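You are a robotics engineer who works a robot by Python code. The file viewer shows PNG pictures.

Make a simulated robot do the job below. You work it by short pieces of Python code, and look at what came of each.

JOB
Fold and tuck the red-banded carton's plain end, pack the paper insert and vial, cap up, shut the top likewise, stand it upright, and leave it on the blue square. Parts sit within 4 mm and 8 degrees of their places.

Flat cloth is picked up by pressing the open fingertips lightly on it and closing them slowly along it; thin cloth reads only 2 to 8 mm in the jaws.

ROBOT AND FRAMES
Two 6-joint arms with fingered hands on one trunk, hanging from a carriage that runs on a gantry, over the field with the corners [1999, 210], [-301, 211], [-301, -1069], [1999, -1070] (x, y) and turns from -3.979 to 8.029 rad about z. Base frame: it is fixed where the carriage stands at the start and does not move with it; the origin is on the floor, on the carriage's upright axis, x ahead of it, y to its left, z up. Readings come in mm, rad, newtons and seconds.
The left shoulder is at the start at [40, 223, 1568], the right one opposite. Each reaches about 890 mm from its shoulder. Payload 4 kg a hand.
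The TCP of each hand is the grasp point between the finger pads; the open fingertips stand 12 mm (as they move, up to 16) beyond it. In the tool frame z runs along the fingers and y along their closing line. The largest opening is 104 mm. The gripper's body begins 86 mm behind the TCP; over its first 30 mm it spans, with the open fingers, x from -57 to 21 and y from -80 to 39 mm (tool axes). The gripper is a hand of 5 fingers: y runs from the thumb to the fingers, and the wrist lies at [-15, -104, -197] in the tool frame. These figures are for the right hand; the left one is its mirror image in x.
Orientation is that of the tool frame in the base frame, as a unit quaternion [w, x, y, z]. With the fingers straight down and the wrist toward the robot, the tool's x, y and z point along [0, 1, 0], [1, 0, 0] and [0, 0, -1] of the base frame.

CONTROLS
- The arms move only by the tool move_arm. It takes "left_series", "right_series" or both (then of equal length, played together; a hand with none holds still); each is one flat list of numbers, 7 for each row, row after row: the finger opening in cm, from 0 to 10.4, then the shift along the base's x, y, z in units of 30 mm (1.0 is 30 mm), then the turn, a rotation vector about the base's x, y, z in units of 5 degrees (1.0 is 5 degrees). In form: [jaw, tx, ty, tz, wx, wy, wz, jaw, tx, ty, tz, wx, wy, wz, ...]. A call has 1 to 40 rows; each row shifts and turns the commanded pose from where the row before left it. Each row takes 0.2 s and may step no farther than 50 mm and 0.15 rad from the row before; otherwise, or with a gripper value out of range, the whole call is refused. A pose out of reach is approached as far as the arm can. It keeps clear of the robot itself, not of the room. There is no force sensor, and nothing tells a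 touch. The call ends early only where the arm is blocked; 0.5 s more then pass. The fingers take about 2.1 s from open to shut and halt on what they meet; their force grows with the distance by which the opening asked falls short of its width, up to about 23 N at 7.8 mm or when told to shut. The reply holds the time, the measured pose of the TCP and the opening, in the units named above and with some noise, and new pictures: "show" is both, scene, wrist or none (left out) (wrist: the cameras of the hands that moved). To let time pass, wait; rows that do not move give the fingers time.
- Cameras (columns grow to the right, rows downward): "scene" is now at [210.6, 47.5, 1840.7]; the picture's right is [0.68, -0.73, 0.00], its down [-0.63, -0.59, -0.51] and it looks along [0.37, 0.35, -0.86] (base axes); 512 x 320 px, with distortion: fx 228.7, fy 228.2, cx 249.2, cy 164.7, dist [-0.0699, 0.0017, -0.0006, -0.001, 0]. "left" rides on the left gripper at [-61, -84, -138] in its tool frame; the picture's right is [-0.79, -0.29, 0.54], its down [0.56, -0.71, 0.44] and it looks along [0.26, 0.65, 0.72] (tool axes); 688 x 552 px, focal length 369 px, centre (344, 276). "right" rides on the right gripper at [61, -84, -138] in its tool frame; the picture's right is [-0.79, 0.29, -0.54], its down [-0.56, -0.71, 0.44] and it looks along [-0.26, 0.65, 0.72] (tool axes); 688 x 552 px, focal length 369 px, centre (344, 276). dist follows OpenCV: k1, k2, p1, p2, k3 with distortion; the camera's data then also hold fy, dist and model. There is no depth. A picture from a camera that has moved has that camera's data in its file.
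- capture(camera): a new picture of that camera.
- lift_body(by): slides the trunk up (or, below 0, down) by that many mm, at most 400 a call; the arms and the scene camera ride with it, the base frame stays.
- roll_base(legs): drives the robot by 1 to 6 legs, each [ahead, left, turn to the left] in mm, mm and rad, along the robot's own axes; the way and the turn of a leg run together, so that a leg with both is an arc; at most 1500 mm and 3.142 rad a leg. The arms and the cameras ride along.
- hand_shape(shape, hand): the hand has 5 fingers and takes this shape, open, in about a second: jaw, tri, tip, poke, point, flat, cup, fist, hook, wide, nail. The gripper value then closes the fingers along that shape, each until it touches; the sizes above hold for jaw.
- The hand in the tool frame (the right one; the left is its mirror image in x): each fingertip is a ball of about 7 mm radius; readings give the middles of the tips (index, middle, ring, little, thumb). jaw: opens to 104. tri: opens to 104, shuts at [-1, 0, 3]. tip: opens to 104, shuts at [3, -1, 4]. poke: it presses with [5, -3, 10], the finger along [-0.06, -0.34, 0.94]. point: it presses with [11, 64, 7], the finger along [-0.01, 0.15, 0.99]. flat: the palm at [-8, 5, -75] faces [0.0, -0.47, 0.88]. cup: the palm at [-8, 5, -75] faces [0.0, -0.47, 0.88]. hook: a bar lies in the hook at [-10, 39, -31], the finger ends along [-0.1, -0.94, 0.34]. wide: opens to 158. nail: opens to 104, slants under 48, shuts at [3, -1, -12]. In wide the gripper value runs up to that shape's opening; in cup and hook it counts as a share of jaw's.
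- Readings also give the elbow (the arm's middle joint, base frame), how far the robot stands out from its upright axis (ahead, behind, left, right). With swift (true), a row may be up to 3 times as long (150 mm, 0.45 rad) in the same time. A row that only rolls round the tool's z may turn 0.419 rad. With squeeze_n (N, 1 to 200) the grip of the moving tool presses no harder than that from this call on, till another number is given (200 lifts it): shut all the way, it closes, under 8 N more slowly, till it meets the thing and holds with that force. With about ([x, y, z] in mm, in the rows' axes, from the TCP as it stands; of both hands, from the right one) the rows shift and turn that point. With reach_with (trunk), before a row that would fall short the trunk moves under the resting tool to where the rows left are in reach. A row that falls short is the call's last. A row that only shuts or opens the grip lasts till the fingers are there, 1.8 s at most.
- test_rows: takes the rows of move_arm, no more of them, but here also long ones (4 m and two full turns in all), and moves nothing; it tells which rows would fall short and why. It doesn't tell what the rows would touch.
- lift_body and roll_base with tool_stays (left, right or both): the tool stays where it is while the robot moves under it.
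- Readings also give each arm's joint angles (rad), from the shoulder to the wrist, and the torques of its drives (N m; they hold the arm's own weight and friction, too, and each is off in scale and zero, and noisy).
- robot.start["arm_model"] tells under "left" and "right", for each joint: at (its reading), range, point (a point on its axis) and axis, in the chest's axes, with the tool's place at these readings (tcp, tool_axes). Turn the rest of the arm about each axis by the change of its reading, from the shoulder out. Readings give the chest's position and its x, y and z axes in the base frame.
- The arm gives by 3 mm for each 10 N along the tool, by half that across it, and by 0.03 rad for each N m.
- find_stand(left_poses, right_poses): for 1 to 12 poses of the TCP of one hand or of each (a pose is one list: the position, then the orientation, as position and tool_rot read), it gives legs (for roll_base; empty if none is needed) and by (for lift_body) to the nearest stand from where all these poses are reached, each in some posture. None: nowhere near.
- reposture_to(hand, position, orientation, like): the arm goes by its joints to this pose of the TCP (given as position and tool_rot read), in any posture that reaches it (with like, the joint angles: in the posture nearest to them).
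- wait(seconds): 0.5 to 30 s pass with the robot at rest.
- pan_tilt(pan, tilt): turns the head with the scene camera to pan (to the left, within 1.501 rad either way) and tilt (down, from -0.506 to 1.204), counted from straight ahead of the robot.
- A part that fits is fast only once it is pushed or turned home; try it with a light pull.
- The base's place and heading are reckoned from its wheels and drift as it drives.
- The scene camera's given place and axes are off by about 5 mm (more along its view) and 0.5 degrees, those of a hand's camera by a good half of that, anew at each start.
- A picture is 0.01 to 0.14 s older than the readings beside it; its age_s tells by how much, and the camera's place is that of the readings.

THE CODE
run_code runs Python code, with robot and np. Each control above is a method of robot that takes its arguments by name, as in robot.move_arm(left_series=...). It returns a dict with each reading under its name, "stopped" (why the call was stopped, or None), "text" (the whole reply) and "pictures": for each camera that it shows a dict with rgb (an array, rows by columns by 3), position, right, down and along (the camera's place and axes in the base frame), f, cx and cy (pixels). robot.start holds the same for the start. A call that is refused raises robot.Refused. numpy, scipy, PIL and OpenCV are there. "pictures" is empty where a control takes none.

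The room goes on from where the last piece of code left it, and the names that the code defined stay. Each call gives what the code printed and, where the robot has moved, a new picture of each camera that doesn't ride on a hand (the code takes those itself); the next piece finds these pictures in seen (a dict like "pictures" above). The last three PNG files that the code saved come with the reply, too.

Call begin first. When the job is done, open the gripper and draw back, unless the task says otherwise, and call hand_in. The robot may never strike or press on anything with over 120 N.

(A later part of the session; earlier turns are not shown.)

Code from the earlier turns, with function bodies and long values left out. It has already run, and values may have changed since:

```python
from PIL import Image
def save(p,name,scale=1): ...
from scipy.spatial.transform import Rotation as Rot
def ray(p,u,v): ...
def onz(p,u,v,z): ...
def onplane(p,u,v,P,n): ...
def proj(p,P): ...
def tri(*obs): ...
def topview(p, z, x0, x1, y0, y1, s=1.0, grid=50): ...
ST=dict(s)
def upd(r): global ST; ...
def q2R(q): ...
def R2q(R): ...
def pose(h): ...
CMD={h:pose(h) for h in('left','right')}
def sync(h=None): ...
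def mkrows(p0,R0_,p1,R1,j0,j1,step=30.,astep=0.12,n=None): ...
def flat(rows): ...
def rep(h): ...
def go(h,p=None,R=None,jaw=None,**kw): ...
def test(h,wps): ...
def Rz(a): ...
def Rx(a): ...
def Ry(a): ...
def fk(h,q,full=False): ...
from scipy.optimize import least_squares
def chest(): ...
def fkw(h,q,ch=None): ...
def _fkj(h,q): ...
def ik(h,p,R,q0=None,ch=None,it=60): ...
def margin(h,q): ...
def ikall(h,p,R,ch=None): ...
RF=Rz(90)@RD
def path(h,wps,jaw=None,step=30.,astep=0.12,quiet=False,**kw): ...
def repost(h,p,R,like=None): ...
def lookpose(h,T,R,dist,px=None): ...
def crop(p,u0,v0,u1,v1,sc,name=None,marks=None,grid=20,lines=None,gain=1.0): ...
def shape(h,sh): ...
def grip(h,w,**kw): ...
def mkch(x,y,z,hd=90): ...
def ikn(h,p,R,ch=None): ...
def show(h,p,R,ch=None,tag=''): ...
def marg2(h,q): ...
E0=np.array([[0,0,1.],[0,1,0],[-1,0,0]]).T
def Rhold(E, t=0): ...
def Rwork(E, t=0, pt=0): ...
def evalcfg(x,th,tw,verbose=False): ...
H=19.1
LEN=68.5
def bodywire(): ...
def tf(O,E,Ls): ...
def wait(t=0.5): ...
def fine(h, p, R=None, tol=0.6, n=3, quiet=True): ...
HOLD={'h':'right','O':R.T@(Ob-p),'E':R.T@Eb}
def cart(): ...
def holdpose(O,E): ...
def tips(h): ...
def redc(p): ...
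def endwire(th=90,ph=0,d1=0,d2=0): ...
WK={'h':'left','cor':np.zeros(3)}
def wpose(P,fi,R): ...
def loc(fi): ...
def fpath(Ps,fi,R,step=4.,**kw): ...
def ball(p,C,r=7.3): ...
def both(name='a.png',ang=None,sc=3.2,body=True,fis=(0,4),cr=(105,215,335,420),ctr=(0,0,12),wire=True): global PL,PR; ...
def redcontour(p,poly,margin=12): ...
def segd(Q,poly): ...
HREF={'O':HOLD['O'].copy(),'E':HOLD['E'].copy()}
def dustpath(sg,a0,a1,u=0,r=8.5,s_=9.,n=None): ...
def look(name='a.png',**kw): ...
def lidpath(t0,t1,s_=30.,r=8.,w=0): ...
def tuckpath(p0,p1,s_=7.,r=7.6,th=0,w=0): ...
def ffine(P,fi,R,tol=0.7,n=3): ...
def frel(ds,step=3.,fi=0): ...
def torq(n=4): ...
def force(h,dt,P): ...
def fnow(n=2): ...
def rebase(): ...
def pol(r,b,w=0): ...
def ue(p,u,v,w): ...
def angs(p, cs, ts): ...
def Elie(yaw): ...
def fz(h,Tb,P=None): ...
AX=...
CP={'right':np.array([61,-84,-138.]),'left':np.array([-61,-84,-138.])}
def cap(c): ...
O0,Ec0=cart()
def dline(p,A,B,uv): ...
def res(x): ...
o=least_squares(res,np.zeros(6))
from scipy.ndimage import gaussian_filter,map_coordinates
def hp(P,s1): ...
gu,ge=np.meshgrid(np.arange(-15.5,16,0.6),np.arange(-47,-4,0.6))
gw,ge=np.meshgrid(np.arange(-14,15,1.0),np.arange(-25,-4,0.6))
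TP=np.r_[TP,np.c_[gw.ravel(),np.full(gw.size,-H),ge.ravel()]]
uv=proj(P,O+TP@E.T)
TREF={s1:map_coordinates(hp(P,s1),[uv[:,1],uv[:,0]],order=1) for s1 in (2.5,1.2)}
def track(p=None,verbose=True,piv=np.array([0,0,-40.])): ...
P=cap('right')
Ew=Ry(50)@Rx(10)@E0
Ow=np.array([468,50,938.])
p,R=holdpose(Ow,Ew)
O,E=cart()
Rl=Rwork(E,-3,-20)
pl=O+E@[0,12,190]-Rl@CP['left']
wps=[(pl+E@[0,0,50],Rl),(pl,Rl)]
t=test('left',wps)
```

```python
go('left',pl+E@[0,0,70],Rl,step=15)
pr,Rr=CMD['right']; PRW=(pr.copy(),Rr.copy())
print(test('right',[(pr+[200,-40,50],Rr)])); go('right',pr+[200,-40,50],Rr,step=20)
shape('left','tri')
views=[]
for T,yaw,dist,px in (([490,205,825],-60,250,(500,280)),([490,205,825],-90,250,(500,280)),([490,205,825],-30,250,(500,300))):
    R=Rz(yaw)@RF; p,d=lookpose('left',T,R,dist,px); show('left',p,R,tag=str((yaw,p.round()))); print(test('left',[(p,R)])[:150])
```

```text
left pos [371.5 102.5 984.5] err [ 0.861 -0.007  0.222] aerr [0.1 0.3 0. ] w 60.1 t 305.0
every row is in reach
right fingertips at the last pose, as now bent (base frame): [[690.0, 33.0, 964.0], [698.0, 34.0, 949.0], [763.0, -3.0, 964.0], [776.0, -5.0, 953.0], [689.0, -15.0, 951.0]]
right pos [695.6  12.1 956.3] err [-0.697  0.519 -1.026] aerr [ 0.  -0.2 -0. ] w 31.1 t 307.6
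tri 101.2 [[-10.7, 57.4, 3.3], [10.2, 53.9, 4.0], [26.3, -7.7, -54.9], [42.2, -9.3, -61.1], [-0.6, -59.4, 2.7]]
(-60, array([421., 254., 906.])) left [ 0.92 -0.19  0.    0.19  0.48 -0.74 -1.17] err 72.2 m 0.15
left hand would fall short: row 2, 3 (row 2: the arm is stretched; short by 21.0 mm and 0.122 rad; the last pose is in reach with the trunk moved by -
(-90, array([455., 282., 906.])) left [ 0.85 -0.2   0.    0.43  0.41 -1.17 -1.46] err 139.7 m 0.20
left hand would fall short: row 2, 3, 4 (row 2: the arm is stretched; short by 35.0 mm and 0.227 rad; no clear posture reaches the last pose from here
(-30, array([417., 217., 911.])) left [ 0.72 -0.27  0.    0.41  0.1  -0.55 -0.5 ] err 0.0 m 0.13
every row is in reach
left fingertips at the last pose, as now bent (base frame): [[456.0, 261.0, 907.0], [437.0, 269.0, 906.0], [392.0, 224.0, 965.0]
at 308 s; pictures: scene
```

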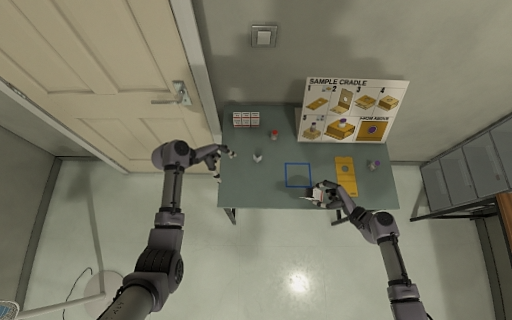

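```python
for bx,by,bz in ((620,-230,1450),(680,-230,1450),(620,-160,1508),(680,-160,1508),(700,-200,1400)):
    ch=mkch(bx,by,bz); print(bx,by,bz)
    for P_,yaw in (([497,205,840],-138.5),([497,205,940],-138.5),([490,200,840],0),([575,338,850],-45),([575,338,850],-90),([421,254,906],-60)):
        q,e=ik('left',P_,Rz(yaw)@RF,[0.3,0.1,0,1.2,0.3,-1.2,np.radians(yaw)],ch); print('   ',P_,yaw,q.round(2),round(e,1),round(marg2('left',q),2))
```

```text
620 -230 1450
    [497, 205, 840] -138.5 [ 0.52 -0.17  0.    0.79  0.33 -1.76 -2.31] 0.0 0.06
    [497, 205, 940] -138.5 [ 0.43 -0.21  0.    1.28  0.34 -2.01 -2.17] 47.0 -0.05
    [490, 200, 840] 0 [-0.13 -0.36  0.    1.49 -0.39 -0.72  0.04] 0.0 -0.51
    [575, 338, 850] -45 [ 0.44 -0.27  0.    0.92  0.22 -0.88 -0.83] 0.0 -0.25
    [575, 338, 850] -90 [ 0.7  -0.19  0.    0.58  0.5  -1.23 -1.59] 19.0 -0.0
    [421, 254, 906] -60 [ 0.18  0.05  0.    1.55  0.61 -1.4  -1.05] 0.0 0.61
680 -230 1450
    [497, 205, 840] -138.5 [ 0.51 -0.07  0.    0.82  0.39 -1.81 -2.37] 0.0 0.2
    [497, 205, 940] -138.5 [ 0.42 -0.08  0.    1.31  0.45 -2.01 -2.19] 62.1 0.0
    [490, 200, 840] 0 [-0.14 -0.21  0.    1.56 -0.22 -0.77  0.  ] 0.0 -0.07
    [575, 338, 850] -45 [ 0.42 -0.17  0.    1.    0.34 -0.96 -0.89] 0.1 0.07
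    [575, 338, 850] -90 [ 0.68 -0.1   0.    0.64  0.57 -1.3  -1.65] 13.0 0.27
    [421, 254, 906] -60 [ 0.18  0.21  0.    1.52  0.77 -1.38 -1.07] 0.0 0.62
620 -160 1508
    [497, 205, 840] -138.5 [ 0.33 -0.18  0.    0.88  0.29 -1.67 -2.36] 0.0 0.04
    [497, 205, 940] -138.5 [ 0.21 -0.23  0.    1.38  0.27 -2.01 -2.25] 14.4 -0.11
    [490, 200, 840] 0 [-0.27 -0.34  0.    1.41 -0.43 -0.5   0.11] 0.0 -0.44
    [575, 338, 850] -45 [ 0.26 -0.28  0.    0.99  0.23 -0.79 -0.9 ] 0.0 -0.27
    [575, 338, 850] -90 [ 0.72 -0.19  0.    0.28  0.6  -1.01 -1.78] 1.1 -0.02
    [421, 254, 906] -60 [-0.02  0.06  0.    1.6   0.63 -1.27 -1.13] 0.0 0.73
680 -160 1508
    [497, 205, 840] -138.5 [ 0.32 -0.07  0.    0.91  0.37 -1.72 -2.41] 0.1 0.29
    [497, 205, 940] -138.5 [ 0.21 -0.09  0.    1.42  0.4  -2.01 -2.26] 28.4 0.0
    [490, 200, 840] 0 [-0.28 -0.2   0.    1.48 -0.23 -0.55  0.04] 0.0 -0.03
    [575, 338, 850] -45 [ 0.24 -0.17  0.    1.07  0.36 -0.87 -0.96] 0.1 0.06
    [575, 338, 850] -90 [ 0.62 -0.1   0.    0.49  0.62 -1.16 -1.79] 0.1 0.19
    [421, 254, 906] -60 [-0.01  0.22  0.    1.57  0.8  -1.25 -1.15] 0.0 0.75
700 -200 1400
    [497, 205, 840] -138.5 [ 0.34 -0.04  0.    1.27  0.44 -2.01 -2.28] 21.6 0.0
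    [497, 205, 940] -138.5 [ 0.35 -0.01  0.    1.64  0.62 -2.01 -2.04] 145.3 0.0
    [490, 200, 840] 0 [-0.24 -0.21  0.    1.83 -0.16 -0.94 -0.06] 0.0 -0.05
    [575, 338, 850] -45 [ 0.27 -0.16  0.    1.37  0.31 -1.18 -0.83] 0.0 0.09
    [575, 338, 850] -90 [ 0.55 -0.08  0.    1.    0.58 -1.52 -1.55] 0.0 0.33
    [421, 254, 906] -60 [ 0.08  0.33  0.    1.77  0.87 -1.46 -0.94] 0.0 0.54
at 308 s; pictures: none, as the robot has not moved
```

```python
pr=CMD['right'][0]+[0,-90,30]; print(test('right',[(pr,None)])); go('right',pr,step=20)
wl=[([230,-20,1010],Rz(-45)@RF)]; print(test('left',wl)); path('left',wl,step=25)
r=upd(robot.lift_body(by=25)); r=upd(robot.roll_base(legs=[[235,-230,0]])); sync(); print(ST['robot x, y, heading'],ST['chest position'],pose('right')[0],pose('left')[0])
r=upd(robot.pan_tilt(pan=0.9,tilt=1.2))
V=[]
for i,(T,yaw,dist,px) in enumerate((([510,240,825],-45,300,(500,230)),([500,220,825],-95,270,(500,300)))):
    R=Rz(yaw)@RF; p,d=lookpose('left',T,R,dist,px); t=test('left',[(p,R)]); print(p,t[:100])
    if 'every row' in t:
        go('left',p,R,step=20); wait(0.5); V.append(cap('left')); save(V[-1],'v%d.png'%i,1.5)
```

```text
every row is in reach
right fingertips at the last pose, as now bent (base frame): [[690.0, -57.0, 993.0], [699.0, -56.0, 979.0], [763.0, -93.0, 994.0], [776.0, -95.0, 983.0], [690.0, -105.0, 981.0]]
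right pos [694.  -77.5 987. ] err [-2.297  0.919 -0.326] aerr [ 0.2 -0.2 -0.1] w 31.1 t 310.0
every row is in reach
left fingertips at the last pose, as now bent (base frame): [[280.0, 13.0, 1006.0], [267.0, 29.0, 1005.0], [208.0, -6.0, 1064.0], [195.0, 3.0, 1070.0], [189.0, -62.0, 1007.0]]
left pos [ 232.9  -18.4 1008.8] err [ 2.9  1.6 -1.2] aerr [-0.2  0.2 -0.5] w 94.3 t 312.0
[697.5, -174.4, 1.599] [699.4, -171.8, 1533.2] [ 913.9  164.7 1013.7] [ 450.6  218.4 1031.9]
[379.041 251.04  931.857] every row is in reach
left fingertips at the last pose, as now bent (base frame): [[428.0, 283.0, 93
left pos [379.  250.2 932.7] err [-0.041 -0.84   0.843] aerr [-0.3  0.1  0.2] w 94.3 t 319.2
[471.022 293.111 929.065] every row is in reach
left fingertips at the last pose, as now bent (base frame): [[528.0, 277.0, 92
left pos [472.8 293.7 932.2] err [1.778 0.589 3.135] aerr [-0.1 -0.1 -0. ] w 94.3 t 322.7
at 323 s; pictures: scene, v0.png, v1.png
```

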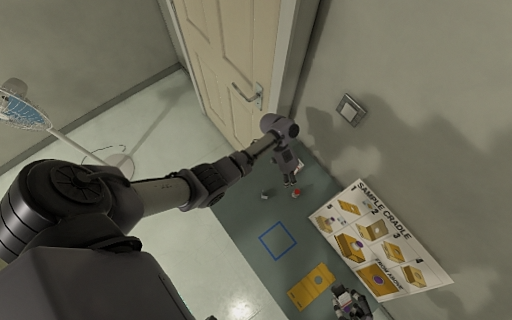

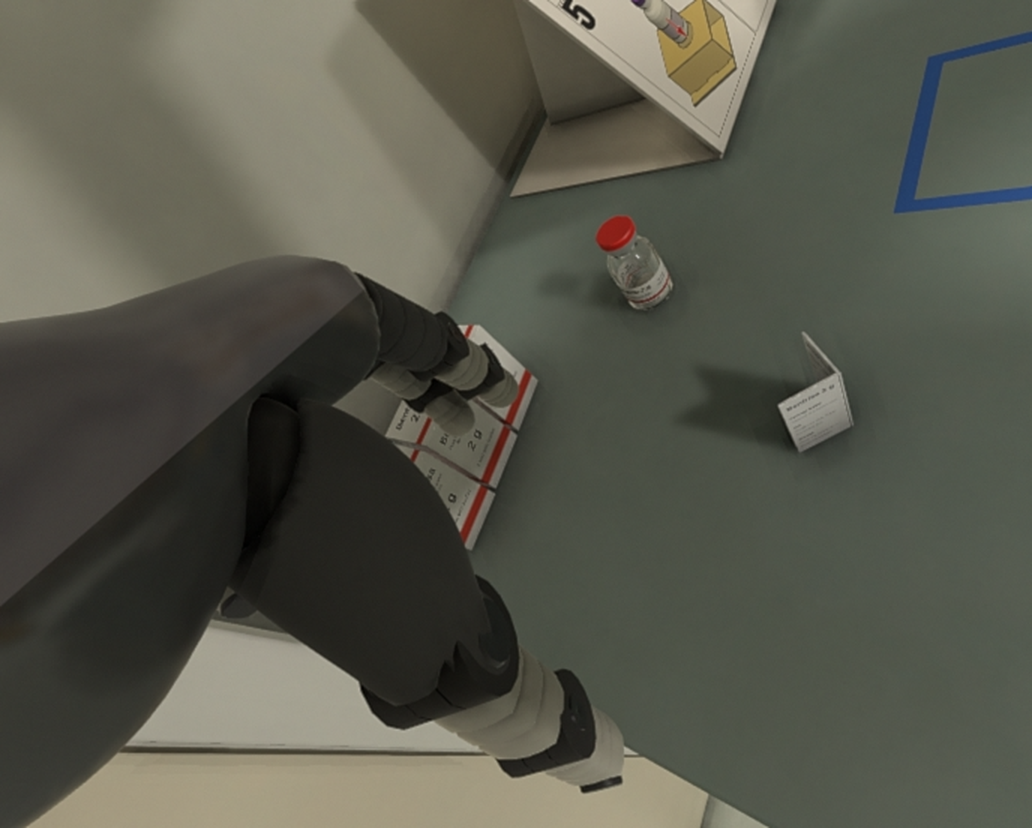

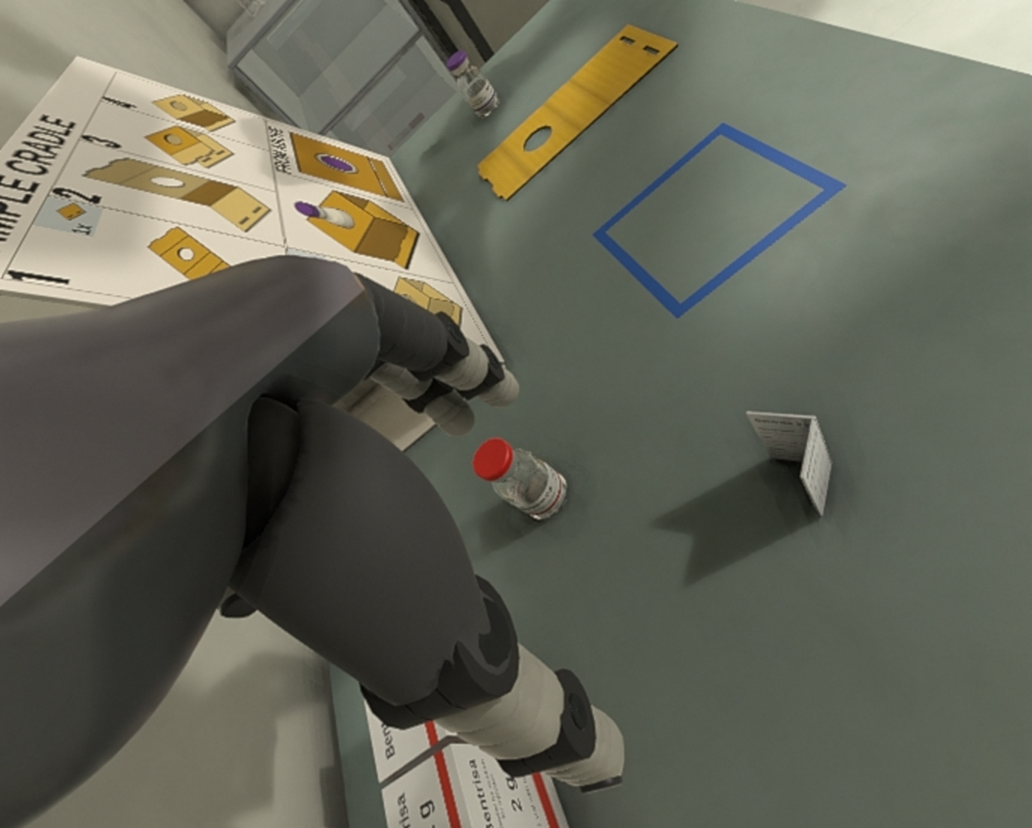

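```python
R=Rz(-138)@RF; p=np.array([510,235,895.]); t=test('left',[(p,R)]); print(t[:200])
if 'every row' in t:
    go('left',p,R,step=15); wait(0.5); V.append(cap('left'))
def sheet(items,name,cols=3):
    ims=[crop(P,int(u-w),int(v-w),int(u+w),int(v+w),480/(2*w),grid=10,lines=L) for P,u,v,w,L in items]
    im=Image.new('RGB',(480*cols,480*((len(ims)+cols-1)//cols)))
    for i,a in enumerate(ims): im.paste(a,(480*(i%cols),480*(i//cols)))
    im.save(name)
sheet([(P,*proj(P,[490,207,830]),48,None) for P in V]+[(P,*proj(P,[575,338,830]),48,None) for P in V[:2]],'a.png')
save(V[-1],'b.png',1.5)
```

```text
every row is in reach
left fingertips at the last pose, as now bent (base frame): [[541.0, 185.0, 894.0], [557.0, 199.0, 893.0], [526.0, 258.0, 952.0], [535.0, 271.0, 958.0], [472.0, 278.0, 894.0]]
left pos [510.8 236.7 897.3] err [0.8 1.7 2.3] aerr [-0.1 -0.  -0.1] w 94.3 t 327.4
at 328 s; pictures: scene, a.png, b.png
```

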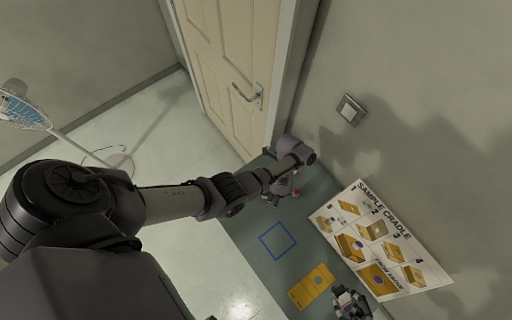

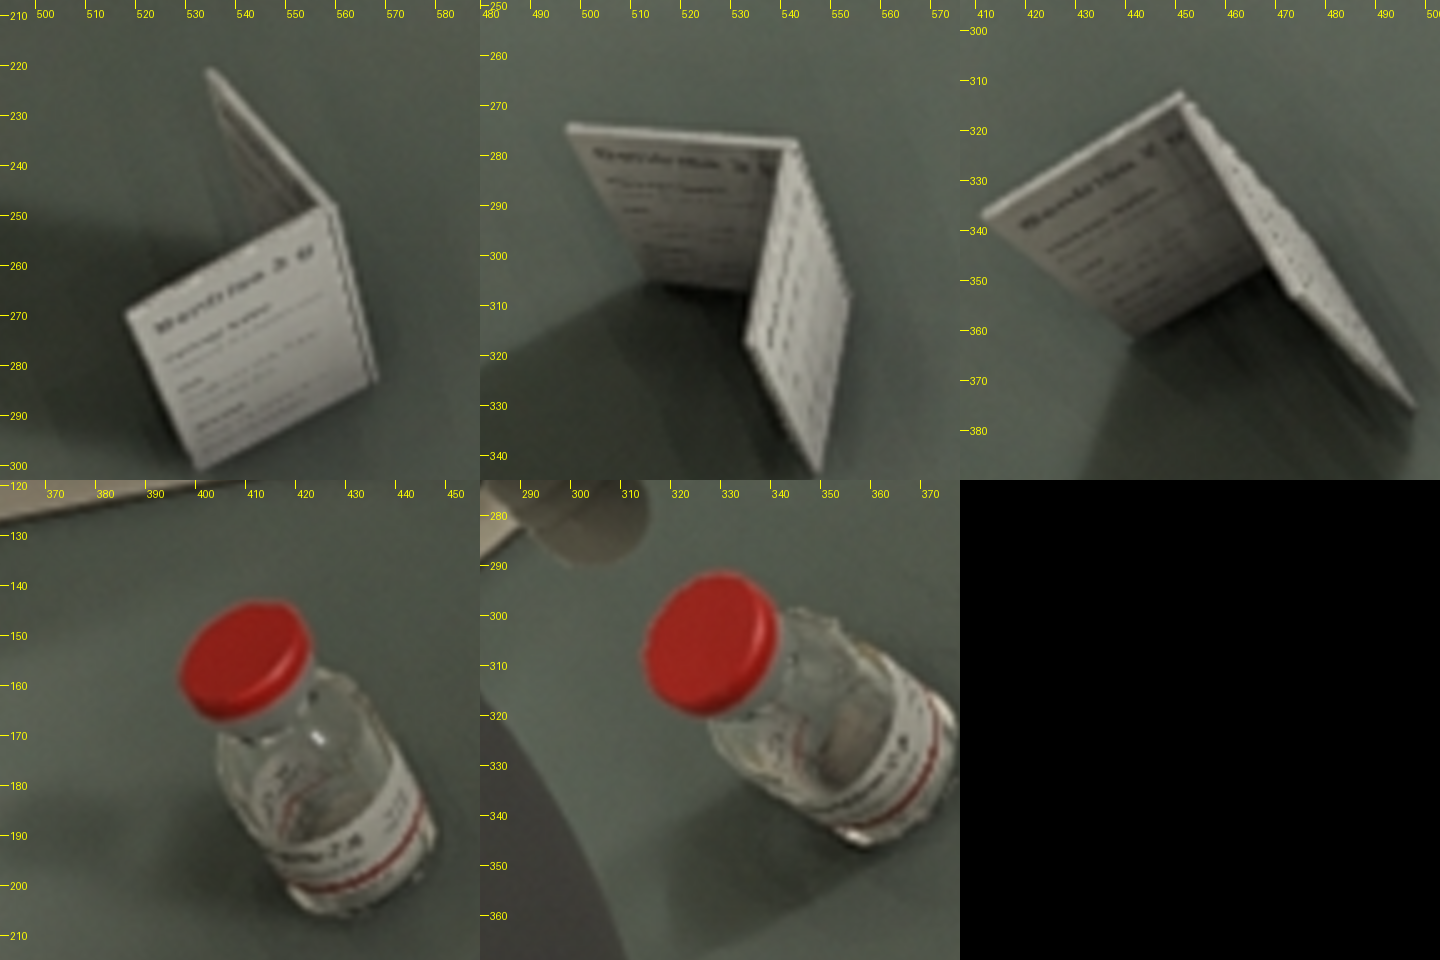

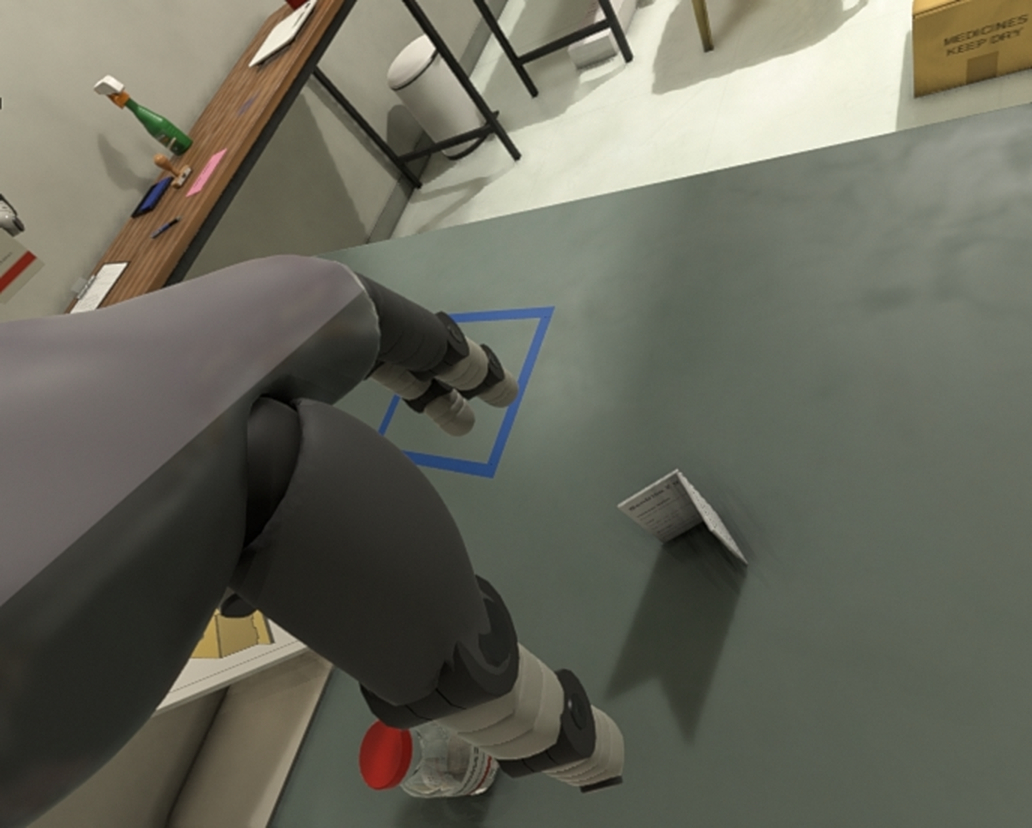

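```python
obs={'apex':[(0,559.5,247.5),(1,543.3,277),(2,451.5,312.3)],'px':[(0,534.8,220.8),(1,497.5,274.3),(2,411.5,337.3)],'mx':[(0,518.2,269.5),(1,533,318),(2,474,353.5)],
'mxb':[(0,532.5,301.5),(1,547.5,344),(2,498,376)],'apb':[(0,568.5,283),(1,554,308)],'pxb':[(1,514,305.5),(2,441.5,362.5)],'cap':[(0,409,154),(1,326.3,304.5),(2,255,504)],
'sq1':[(0,596.5,141.3),(1,451.7,211.7),(2,327.8,317.8)],'sq2':[(0,618,37.5),(1,395,156.5)],'sq3':[(1,563.7,123.3),(2,369.3,204.5)]}
keys=list(obs)
def recam(P,h,x):
    p,R=P['tcp']; Q=dict(P); Q['position']=p+R@(CP[h]+x[:3]); Q['right'],Q['down'],Q['along']=(R@Rot.from_rotvec(np.radians(x[3:6])).as_matrix()@AX[h].T).T; return Q
def f(x):
    W=[recam(P,'left',x) for P in V]; r=[]
    for k in keys:
        X,_=tri(*[(W[i],u,v) for i,u,v in obs[k]])
        r+=[proj(W[i],X)-[u,v] for i,u,v in obs[k]]
    return np.r_[np.concatenate(r),x[:3]/2.5,x[3:]/0.3]
print('before',np.abs(f(np.zeros(6))).mean())
o=least_squares(f,np.zeros(6)); print(o.x,np.abs(o.fun).mean())
W=[recam(P,'left',o.x) for P in V]; IP={}
for k in keys: IP[k],e=tri(*[(W[i],u,v) for i,u,v in obs[k]]); print(k,IP[k],e)
for k in('px','mx'): d=IP[k]-IP['apex']; print(k,np.linalg.norm(d),np.degrees(np.arctan2(d[1],d[0])))
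a=crop(V[2],280,215,360,300,6,lines=[ball(W[2],t,7) for t in V[2]['tips'][:2]]); 
a=crop(W[2],280,215,360,300,6,lines=[ball(W[2],t,7) for t in V[2]['tips'][:2]]); b=crop(W[2],350,450,430,535,6,lines=[ball(W[2],V[2]['tips'][4],8)])
im=Image.new('RGB',(960,510)); im.paste(a,(0,0)); im.paste(b,(480,0)); im.save('a.png')
def circ(C,r): return np.array([C+r*np.array([np.cos(t),np.sin(t),0]) for t in np.linspace(0,2*np.pi,33)])
cv=IP['cap']; Ls=[circ(cv,10),circ(cv*[1,1,0]+[0,0,798],15),circ(cv*[1,1,0]+[0,0,835],15)]
sheet([(P,*proj(P,cv*[1,1,0]+[0,0,830]),44,Ls) for P in W],'b.png')
```

```text
before 0.7954676057810959
[-1.025  1.958  0.005 -0.109 -0.249  0.015] 0.226924079291261
apex [487.792 193.546 851.966] [0.3, 0.1, 0.2]
px [507.174 210.94  851.107] [0.0, 0.0, 0.0]
mx [471.77  213.467 850.679] [0.1, 0.2, 0.2]
mxb [471.025 212.752 802.745] [0.3, 0.1, 0.3]
apb [488.029 193.392 802.865] [0.0, 0.0]
pxb [510.199 210.421 794.168] [0.4, 0.4]
cap [568.565 321.405 859.631] [0.3, 0.8, 0.5]
sq1 [612.813 195.043 802.522] [0.2, 0.3, 0.5]
sq2 [723.947 195.325 805.216] [0.2, 0.2]
sq3 [614.439  77.831 799.625] [0.1, 0.1]
px 26.055824684030394 41.90504130422087
mx 25.596679192607873 128.80881722234176
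at 328 s; pictures: a.png, b.png
```

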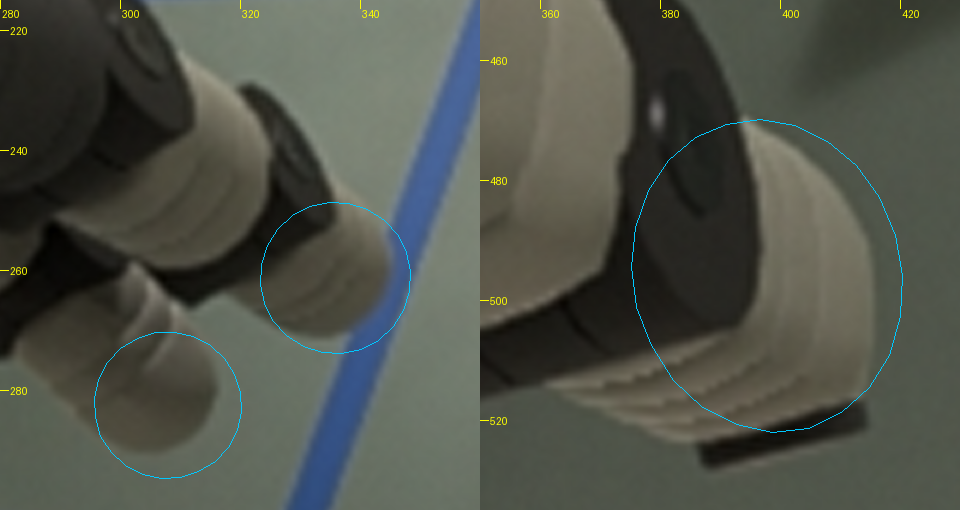

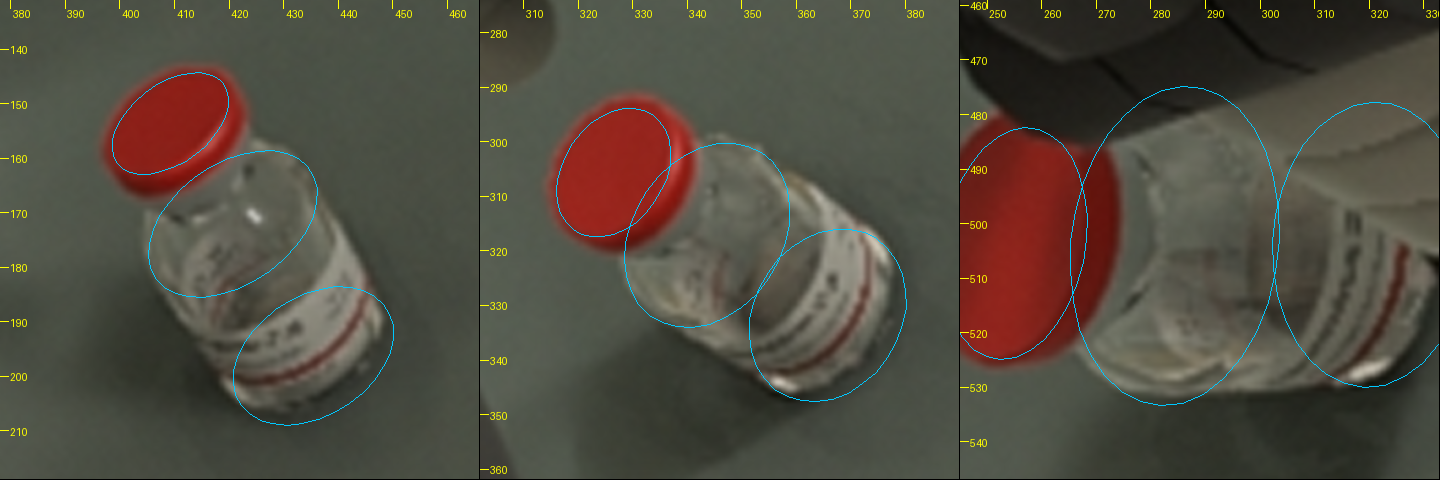

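```python
def f2(x):
    W=[recam(P,'left',x) for P in V]; r=[]
    for k in keys:
        if k=='pxb': continue
        X,_=tri(*[(W[i],u,v) for i,u,v in obs[k]])
        r+=[(proj(W[i],X)-[u,v])/0.7 for i,u,v in obs[k]]
        if k in('sq1','sq2','sq3','mxb','apb'): r.append([(X[2]-797.5)/1.5])
    r+=[(proj(W[2],V[2]['tips'][0])-[332.5,259])/1.5,(proj(W[2],V[2]['tips'][1])-[304,279])/1.5,(proj(W[2],V[2]['tips'][4])-[393,497])/3]
    return np.r_[np.concatenate(r),x[:3]/2.5,x[3:]/0.3]
o=least_squares(f2,np.zeros(6)); print(o.x,np.abs(o.fun).mean(),o.fun[-12:])
W=[recam(P,'left',o.x) for P in V]; IP={}
for k in keys: IP[k],e=tri(*[(W[i],u,v) for i,u,v in obs[k]]); print(k,IP[k],e)
for k in('px','mx'): d=IP[k]-IP['apex']; print(k,np.linalg.norm(d),np.degrees(np.arctan2(d[1],d[0])))
XL=o.x.copy()
```

```text
[-1.466  2.07   3.671 -0.024 -0.097  0.109] 0.3770485662194192 [-0.536 -0.356 -0.245  0.724  0.022 -0.575 -0.587  0.828  1.469 -0.079 -0.325  0.364]
apex [487.808 193.393 847.613] [0.3, 0.2, 0.2]
px [507.299 210.787 846.701] [0.0, 0.1, 0.1]
mx [471.798 213.388 846.342] [0.1, 0.2, 0.2]
mxb [471.095 212.779 798.001] [0.3, 0.1, 0.4]
apb [488.076 193.345 798.031] [0.0, 0.0]
pxb [510.378 210.41  789.49 ] [0.5, 0.5]
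cap [569.644 321.75  854.753] [0.5, 0.8, 0.4]
sq1 [613.296 194.766 797.66 ] [0.4, 0.4, 0.8]
sq2 [724.943 194.882 799.769] [0.0, 0.0]
sq3 [613.321  78.313 796.256] [0.1, 0.1]
px 26.139595724675218 41.74457313467111
mx 25.64552088216545 128.68428908841224
at 328 s; pictures: none, as the robot has not moved
```

```python
CP['left']=CP['left']+XL[:3]; AX['left']=(Rot.from_rotvec(np.radians(XL[3:])).as_matrix()@AX['left'].T).T
for bx,by,bz,hd in ((700,-172,1533,90),(800,-172,1533,90),(860,-150,1500,90),(800,-172,1480,90),(760,-172,1533,110)):
    ch=mkch(bx,by,bz,hd); print(bx,by,bz,hd)
    for P_,yaw in (([480,204,842],128.7),([480,204,910],128.7),([500,150,930],60),([570,322,852],-45),([570,322,852],0)):
        q,e=ik('left',P_,Rz(yaw)@RF,[0.3,0.1,0,1.2,-0.6*np.sign(yaw),-1.2,np.radians(yaw)],ch); print('   ',P_,yaw,q.round(2),round(e,1),round(marg2('left',q),2))
print('packing pose')
res_=[]
for roll in (45,55,65):
 for rx in (-15,-30):
  for yaw in (-15,0,15):
   for cz,dy in ((1533,400),(1480,460),(1420,520)):
    for dx in (-30,0,30,60):
     E=Rz(yaw)@Ry(roll)@Rx(rx)@E0; O=np.array([dx,dy,938.]); ch=mkch(0,0,cz)
     q,e=ikn('right',*holdpose(O,E),ch); m=marg2('right',q)-e/30
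     if m<0.05: continue
     ms=[m]
     for P_ in ([0,10,70],[0,10,8]):
        q,e=ikn('left',O+E@P_,Rwork(E,-10),ch); ms.append(marg2('left',q)-e/30)
     res_.append((round(min(ms),2),roll,rx,yaw,cz,dy,dx,np.round(ms,2),E[2].round(2)))
res_.sort(key=lambda r:-r[0])
for r_ in res_[:14]: print(r_)
```

```text
700 -172 1533 90
    [480, 204, 842] 128.7 [ 0.34 -0.24  0.    0.56 -0.65 -1.48  2.64] 0.0 -0.15
    [480, 204, 910] 128.7 [ 0.2  -0.28  0.    1.   -0.71 -1.72  2.45] 0.0 -0.27
    [500, 150, 930] 60 [-0.34 -0.4   0.    1.54 -1.1  -0.98  1.39] 7.7 -0.63
    [570, 322, 852] -45 [ 0.26 -0.11  0.    0.98  0.46 -0.81 -1.03] 0.0 0.23
    [570, 322, 852] 0 [ 0.15 -0.25  0.    0.91 -0.52 -0.45  0.35] 0.0 -0.17
800 -172 1533 90
    [480, 204, 842] 128.7 [ 0.31 -0.08  0.    0.66 -0.55 -1.46  2.49] 0.0 0.33
    [480, 204, 910] 128.7 [ 0.19 -0.1   0.    1.07 -0.57 -1.71  2.34] 0.0 0.28
    [500, 150, 930] 60 [-0.33 -0.16  0.    1.64 -0.8  -1.04  1.3 ] 0.0 0.09
    [570, 322, 852] -45 [ 0.27  0.08  0.    0.97  0.69 -0.88 -1.14] 0.0 0.67
    [570, 322, 852] 0 [ 0.13 -0.08  0.    1.03 -0.13 -0.52  0.08] 0.0 0.34
860 -150 1500 90
    [480, 204, 842] 128.7 [ 0.17  0.02  0.    0.99 -0.47 -1.58  2.34] 0.0 0.42
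    [480, 204, 910] 128.7 [ 0.1   0.02  0.    1.3  -0.48 -1.8   2.22] 0.0 0.21
    [500, 150, 930] 60 [-0.41  0.01  0.    1.82 -0.61 -1.13  1.24] 0.0 0.6
    [570, 322, 852] -45 [ 0.16  0.21  0.    1.2   0.78 -1.   -1.09] 0.0 0.85
    [570, 322, 852] 0 [ 0.02  0.04  0.    1.3   0.06 -0.67 -0.02] 0.0 0.52
800 -172 1480 90
    [480, 204, 842] 128.7 [ 0.2  -0.09  0.    1.   -0.56 -1.66  2.37] 0.0 0.29
    [480, 204, 910] 128.7 [ 0.15 -0.11  0.    1.29 -0.6  -1.86  2.23] 0.0 0.15
    [500, 150, 930] 60 [-0.35 -0.2   0.    1.83 -0.77 -1.15  1.15] 0.0 -0.03
    [570, 322, 852] -45 [ 0.19  0.08  0.    1.26  0.61 -1.04 -0.99] 0.0 0.81
    [570, 322, 852] 0 [ 0.06 -0.09  0.    1.3  -0.11 -0.72  0.04] 0.0 0.3
760 -172 1533 110
    [480, 204, 842] 128.7 [ 0.64 -0.35  0.    0.03 -0.85 -1.22  2.7 ] 36.0 -0.47
    [480, 204, 910] 128.7 [ 0.44 -0.39  0.    0.55 -0.88 -1.52  2.42] 0.0 -0.61
    [500, 150, 930] 60 [-0.21 -0.4   0.    1.4  -1.11 -0.82  1.11] 43.7 -0.63
    [570, 322, 852] -45 [ 0.61 -0.25  0.    0.4   0.47 -0.72 -1.31] 30.3 -0.18
    [570, 322, 852] 0 [ 0.42 -0.35  0.    0.44 -0.51 -0.29  0.14] 0.0 -0.49
packing pose
(-0.03, 45, -15, -15, 1533, 400, 0, array([ 0.16,  0.22, -0.03]), array([ 0.68, -0.18,  0.71]))
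(-0.04, 45, -15, 0, 1533, 400, -30, array([ 0.14,  0.23, -0.04]), array([ 0.68, -0.18,  0.71]))
(-0.05, 45, -30, -15, 1533, 400, -30, array([ 0.11,  0.23, -0.05]), array([ 0.61, -0.35,  0.71]))
(-0.07, 45, -15, -15, 1480, 460, 0, array([ 0.1 ,  0.2 , -0.07]), array([ 0.68, -0.18,  0.71]))
(-0.07, 45, -30, -15, 1480, 460, -30, array([ 0.08,  0.21, -0.07]), array([ 0.61, -0.35,  0.71]))
(-0.08, 45, -15, -15, 1420, 520, 0, array([ 0.06,  0.2 , -0.08]), array([ 0.68, -0.18,  0.71]))
(-0.08, 45, -30, -15, 1420, 520, -30, array([ 0.06,  0.22, -0.08]), array([ 0.61, -0.35,  0.71]))
(-0.09, 55, -15, -15, 1533, 400, -30, array([ 0.21,  0.1 , -0.09]), array([ 0.55, -0.15,  0.82]))
(-0.1, 45, -15, 0, 1480, 460, -30, array([ 0.11,  0.19, -0.1 ]), array([ 0.68, -0.18,  0.71]))
(-0.12, 55, -15, -15, 1480, 460, -30, array([ 0.12,  0.09, -0.12]), array([ 0.55, -0.15,  0.82]))
(-0.12, 55, -15, -15, 1420, 520, -30, array([ 0.06,  0.1 , -0.12]), array([ 0.55, -0.15,  0.82]))
(-0.13, 45, -15, 0, 1420, 520, -30, array([ 0.09,  0.17, -0.13]), array([ 0.68, -0.18,  0.71]))
(-0.24, 45, -15, -15, 1533, 400, 30, array([ 0.38, -0.03, -0.24]), array([ 0.68, -0.18,  0.71]))
(-0.27, 45, -15, 0, 1533, 400, 0, array([ 0.33, -0.05, -0.27]), array([ 0.68, -0.18,  0.71]))
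at 328 s; pictures: none, as the robot has not moved
```

```python
wl=[([490,230,930],Rz(-120)@RF),([450,200,1000],Rz(-45)@RF)]; print(test('left',wl)); path('left',wl,step=20)
def base_to(x,y,z=None):
    bx,by,hd=ST['robot x, y, heading']; d=np.array([x-bx,y-by]); c,s_=np.cos(hd),np.sin(hd)
    upd(robot.roll_base(legs=[[float(c*d[0]+s_*d[1]),float(-s_*d[0]+c*d[1]),0.]]))
    if z is not None and abs(z-ST['chest position'][2])>5: upd(robot.lift_body(by=float(z-ST['chest position'][2])))
    wait(0.5); sync(); print(ST['robot x, y, heading'],ST['chest position'],'R',pose('right')[0],'L',pose('left')[0])
base_to(490,-400,1510); r=upd(robot.pan_tilt(pan=0,tilt=1.2))
Ew=Ry(48)@Rx(3)@E0; Ow=np.array([475,55,938.]); p,R=holdpose(Ow,Ew); show('right',p,R)
for P_ in ([0,10,70],[0,10,8],[0,-57,0],[0,57,0]): show('left',Ow+Ew@P_,Rwork(Ew,-15))
wps=[([640,p[1]-20,p[2]+30],R),(p,R)]
print(test('right',wps)); path('right',wps,step=20,astep=0.1); wait(0.5); track()
shape('left','tip'); grip('left',10.4); print(ST['left_fingertips'])
```

```text
every row is in reach
left fingertips at the last pose, as now bent (base frame): [[499.0, 233.0, 998.0], [485.0, 248.0, 997.0], [428.0, 213.0, 1056.0], [414.0, 223.0, 1062.0], [410.0, 159.0, 999.0]]
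left pos [ 451.1  199.8 1001.5] err [ 1.1 -0.2  1.5] aerr [ 0.2 -0.2 -0.2] w 94.3 t 333.6
[496.0, -402.4, 1.601] [497.4, -404.4, 1511.6] R [714.  -68.4 989.8] L [251.4 -31.8 978.6]
 right [ 0.01 -0.11  0.    1.27  1.17 -0.71 -0.37] err 0.0 m 0.29
 left [-0.01 -0.05  0.    1.57  0.99 -0.96 -0.09] err 0.0 m 0.35
 left [ 0.04 -0.13  0.    1.36  1.02 -0.87 -0.25] err 0.0 m 0.27
 left [-0.15 -0.14  0.    1.53  1.02 -0.88 -0.29] err 0.0 m 0.26
 left [ 0.2  -0.13  0.    1.15  1.06 -0.82 -0.3 ] err 0.0 m 0.27
every row is in reach
right fingertips at the last pose, as now bent (base frame): [[498.0, 79.0, 914.0], [507.0, 79.0, 899.0], [574.0, 50.0, 920.0], [587.0, 49.0, 910.0], [501.0, 30.0, 906.0]]
right pos [506.7  56.2 909. ] err [ 2.399 -0.452  0.418] aerr [ 0.2  0.1 -0.2] w 32.2 t 343.4
track [-0.   0.4 -0.6  0.5  1.3  1.5] rim shift [ 0.9  0.1 -0.6] ncc 0.91 w 32.2
tip 96.4 [[-11.2, 57.5, 3.2], [9.9, -3.3, -45.7], [26.3, -7.7, -54.9], [42.2, -9.3, -61.1], [0.3, -59.9, 2.5]]
[[-11.2, 57.5, 3.2], [9.7, -4.0, -47.4], [26.3, -7.7, -54.9], [42.2, -9.3, -61.1], [0.3, -59.9, 2.5]]
at 346 s; pictures: scene
```

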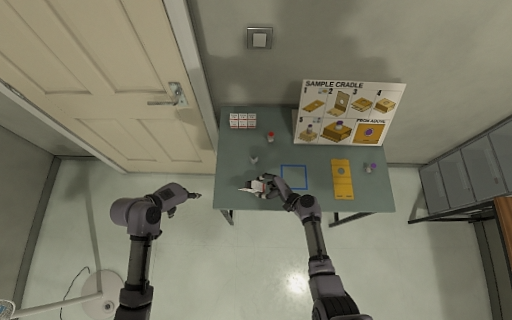

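```python
O,E=cart(); Rl=Rwork(E,-15); WK['cor']=np.array([0,0,1.5])
Ps=[[0,0,110],[0,2,36]]
print(test('left',[(wpose(P,4,Rl),Rl) for P in Ps+[[0,-35,30],[-15,2,10],[15,2,10]]]))
fpath(Ps[:1],4,Rl,step=20,astep=0.1); fpath(Ps[1:],4,Rl,step=10)
look('a.png',ang=(96.7,0,8,8),cr=(90,220,320,425))
```

```text
every row is in reach
left fingertips at the last pose, as now bent (base frame): [[491.0, 173.0, 969.0], [436.0, 112.0, 978.0], [421.0, 109.0, 970.0], [407.0, 107.0, 960.0], [482.0, 56.0, 958.0]]
finger 4 at [ -1.8   1.3 111.9] asked [  0   0 110] t 349.2
finger 4 at [-2.5  0.1 37.7] asked [ 0  2 36] t 351.1
track [-0.5  0.2 -0.3  0.1 -1.   0.4] rim shift [-1.2  0.2 -0.3] ncc 0.91 w 31.0
index [ 10.  116.4  39.6] thumb [ 1.1 -0.2 37.8]
at 352 s; pictures: scene, a.png
```

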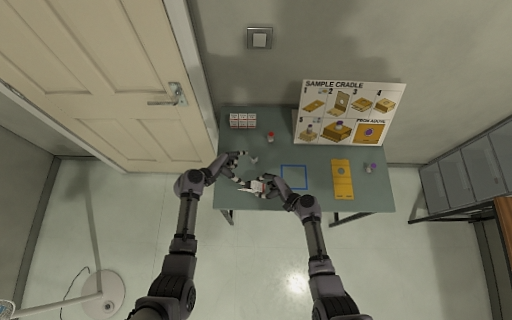

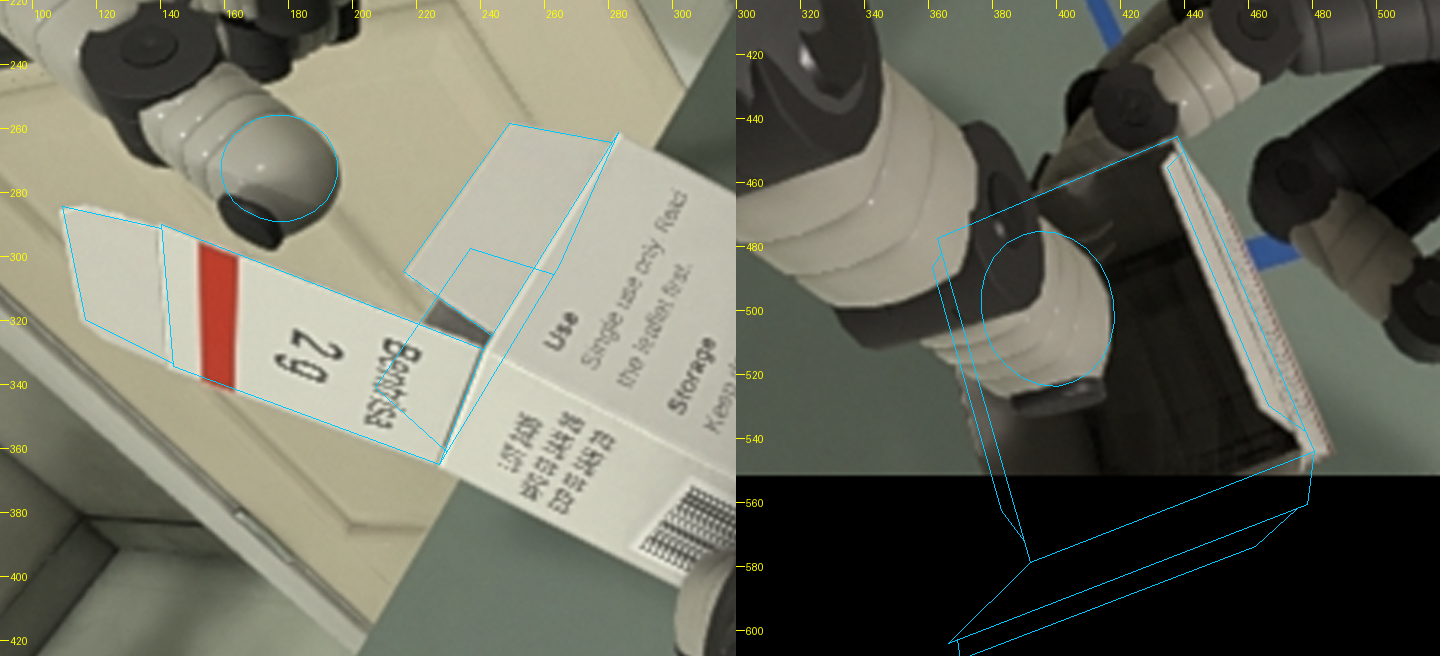

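```python
def lidin(th,s_=31.,r=10.): t=np.radians(th); return [0,-H+s_*np.cos(t)+r*np.sin(t),0.5+s_*np.sin(t)-r*np.cos(t)]
fpath([lidin(90)],4,Rl); T0,_=torq(3)
for th in (105,113,121,130,140):
    fpath([lidin(th)],4,Rl); a,b=fnow()
    if np.linalg.norm(b)>0.9: break
print(th)
look('a.png',ang=(th,0,8,8),cr=(70,250,300,455))
```

```text
finger 4 at [  0.7 -10.1  32.5] asked [ 0.  -9.1 31.5] t 352.5
finger 4 at [  0.1 -17.4  35.4] asked [  0.  -17.5  33. ] t 355.0
F work [-0.2 -0.5  0.2] F hold [-0.1  0.1  0. ]
finger 4 at [ -1.4 -24.2  33.1] asked [  0.  -22.   32.9] t 356.8
F work [-0.2 -0.9  0.4] F hold [ 0.1 -0.   0. ]
finger 4 at [ -1.1 -26.   33. ] asked [  0.  -26.5  32.2] t 358.4
F work [-0.3 -1.   0.3] F hold [-0.1  0.1  0.1]
finger 4 at [  0.4 -31.8  32. ] asked [  0.  -31.4  30.7] t 360.1
F work [-0.3 -1.1  0.5] F hold [ 0.3 -0.1  0.2]
finger 4 at [  0.3 -38.6  29. ] asked [  0.  -36.4  28.1] t 362.0
F work [-0.4 -1.4  0.4] F hold [0.1 0.  0. ]
140
track [-0.5  0.3 -0.4  0.4 -0.4  0.2] rim shift [-0.8  0.1 -0.4] ncc 0.90 w 30.3
index [ 9.8 78.5 31.9] thumb [  1.3 -38.1  30.6]
at 364 s; pictures: scene, a.png
```

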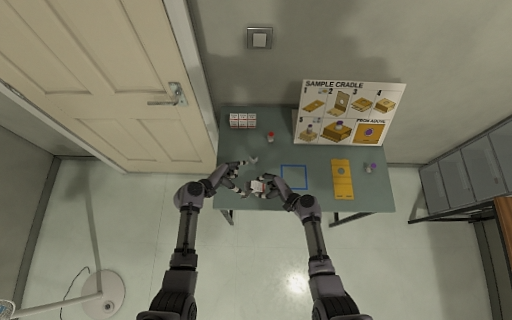

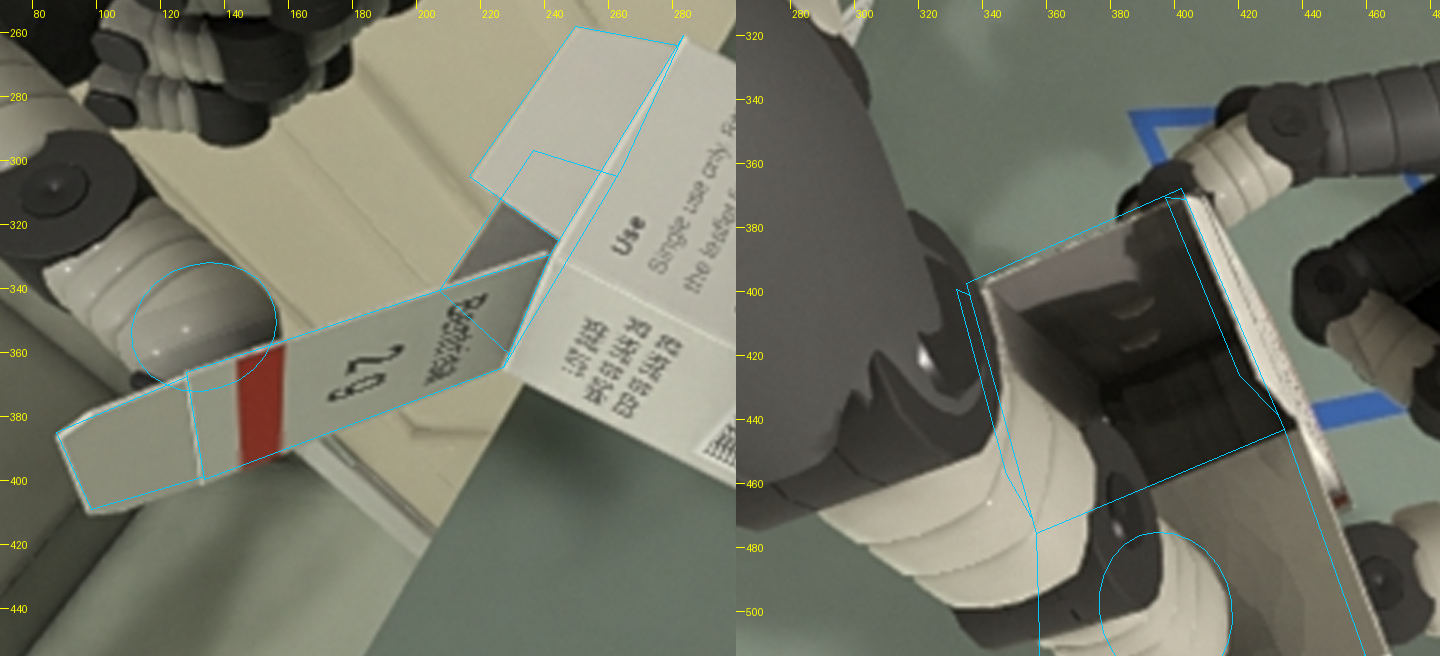

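```python
for th in (148,156):
    fpath([lidin(th)],4,Rl); a,b=fnow()
    if np.linalg.norm(b)>0.9: break
fpath([[0,-30,36],[0,2,30],[0,2,11]],4,Rl,step=8)
for w in (13,17,20):
    fpath([[w,2,12]],4,Rl); a,b=fnow(1)
    if np.linalg.norm(b)>0.9: break
look('a.png',ang=(th,0,-30,8),cr=(90,230,320,435))
fpath([[0,2,12]],4,Rl)
for w in (-13,-17,-20):
    fpath([[w,2,12]],4,Rl); a,b=fnow(1)
    if np.linalg.norm(b)>0.9: break
fpath([[-5,2,16],[0,0,50]],4,Rl,step=6)
fpath([[-5,-45,70]],4,Rl,step=15)
look('b.png',ang=(th,0,-30,-30),cr=(90,230,320,435))
```

```text
finger 4 at [ -0.3 -40.1  25.1] asked [  0.  -40.1  25.4] t 364.3
F work [-0.3 -1.2 -0.2] F hold [-0.2  0.2  0.2]
finger 4 at [  0.3 -45.5  22.7] asked [  0.  -43.4  22.2] t 366.0
F work [-0.2 -1.2 -0.2] F hold [ 0.2 -0.2  0.2]
finger 4 at [-1.5  0.7 10.7] asked [ 0  2 11] t 369.6
finger 4 at [13.4  1.1 11.6] asked [13  2 12] t 370.7
F work [ 0.5  1.5 -1.5] F hold [-0.  -0.1  0.1]
finger 4 at [17.9  0.4 11.9] asked [17  2 12] t 371.8
F work [ 0.5  2.3 -2.5] F hold [-0.2  0.2  0.2]
finger 4 at [20.8  1.  13. ] asked [20  2 12] t 372.8
F work [ 0.5  1.8 -2. ] F hold [-0.   0.2  0.2]
track [-0.6  0.3 -0.5  0.4 -0.4  0.5] rim shift [-0.9 -0.  -0.5] ncc 0.87 w 30.3
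index [ 29.7 117.4  14.6] thumb [20.6  0.9 13.3]
finger 4 at [ 0.6  1.5 14. ] asked [ 0  2 12] t 375.2
finger 4 at [-13.1   2.3  13.3] asked [-13   2  12] t 377.1
F work [ 0.4  0.6 -0.5] F hold [-0.4  0.3  0. ]
finger 4 at [-17.1   2.6  14.5] asked [-17   2  12] t 378.0
F work [ 0.5  0.7 -0.5] F hold [ 0.1 -0.   0.1]
finger 4 at [-18.5   2.5  13.9] asked [-20   2  12] t 379.2
F work [ 0.3 -0.2  0.7] F hold [-0.5  0.2  0.1]
finger 4 at [-1.1 -0.4 51.2] asked [ 0  0 50] t 381.8
finger 4 at [ -5.1 -44.9  72.6] asked [ -5 -45  70] t 383.7
track [-0.4  0.4 -0.4  0.3 -0.5  0.7] rim shift [-0.8  0.2 -0.4] ncc 0.88 w 30.9
index [ 4.  71.2 73.9] thumb [ -5.3 -45.3  72.4]
at 384 s; pictures: scene, a.png, b.png
```

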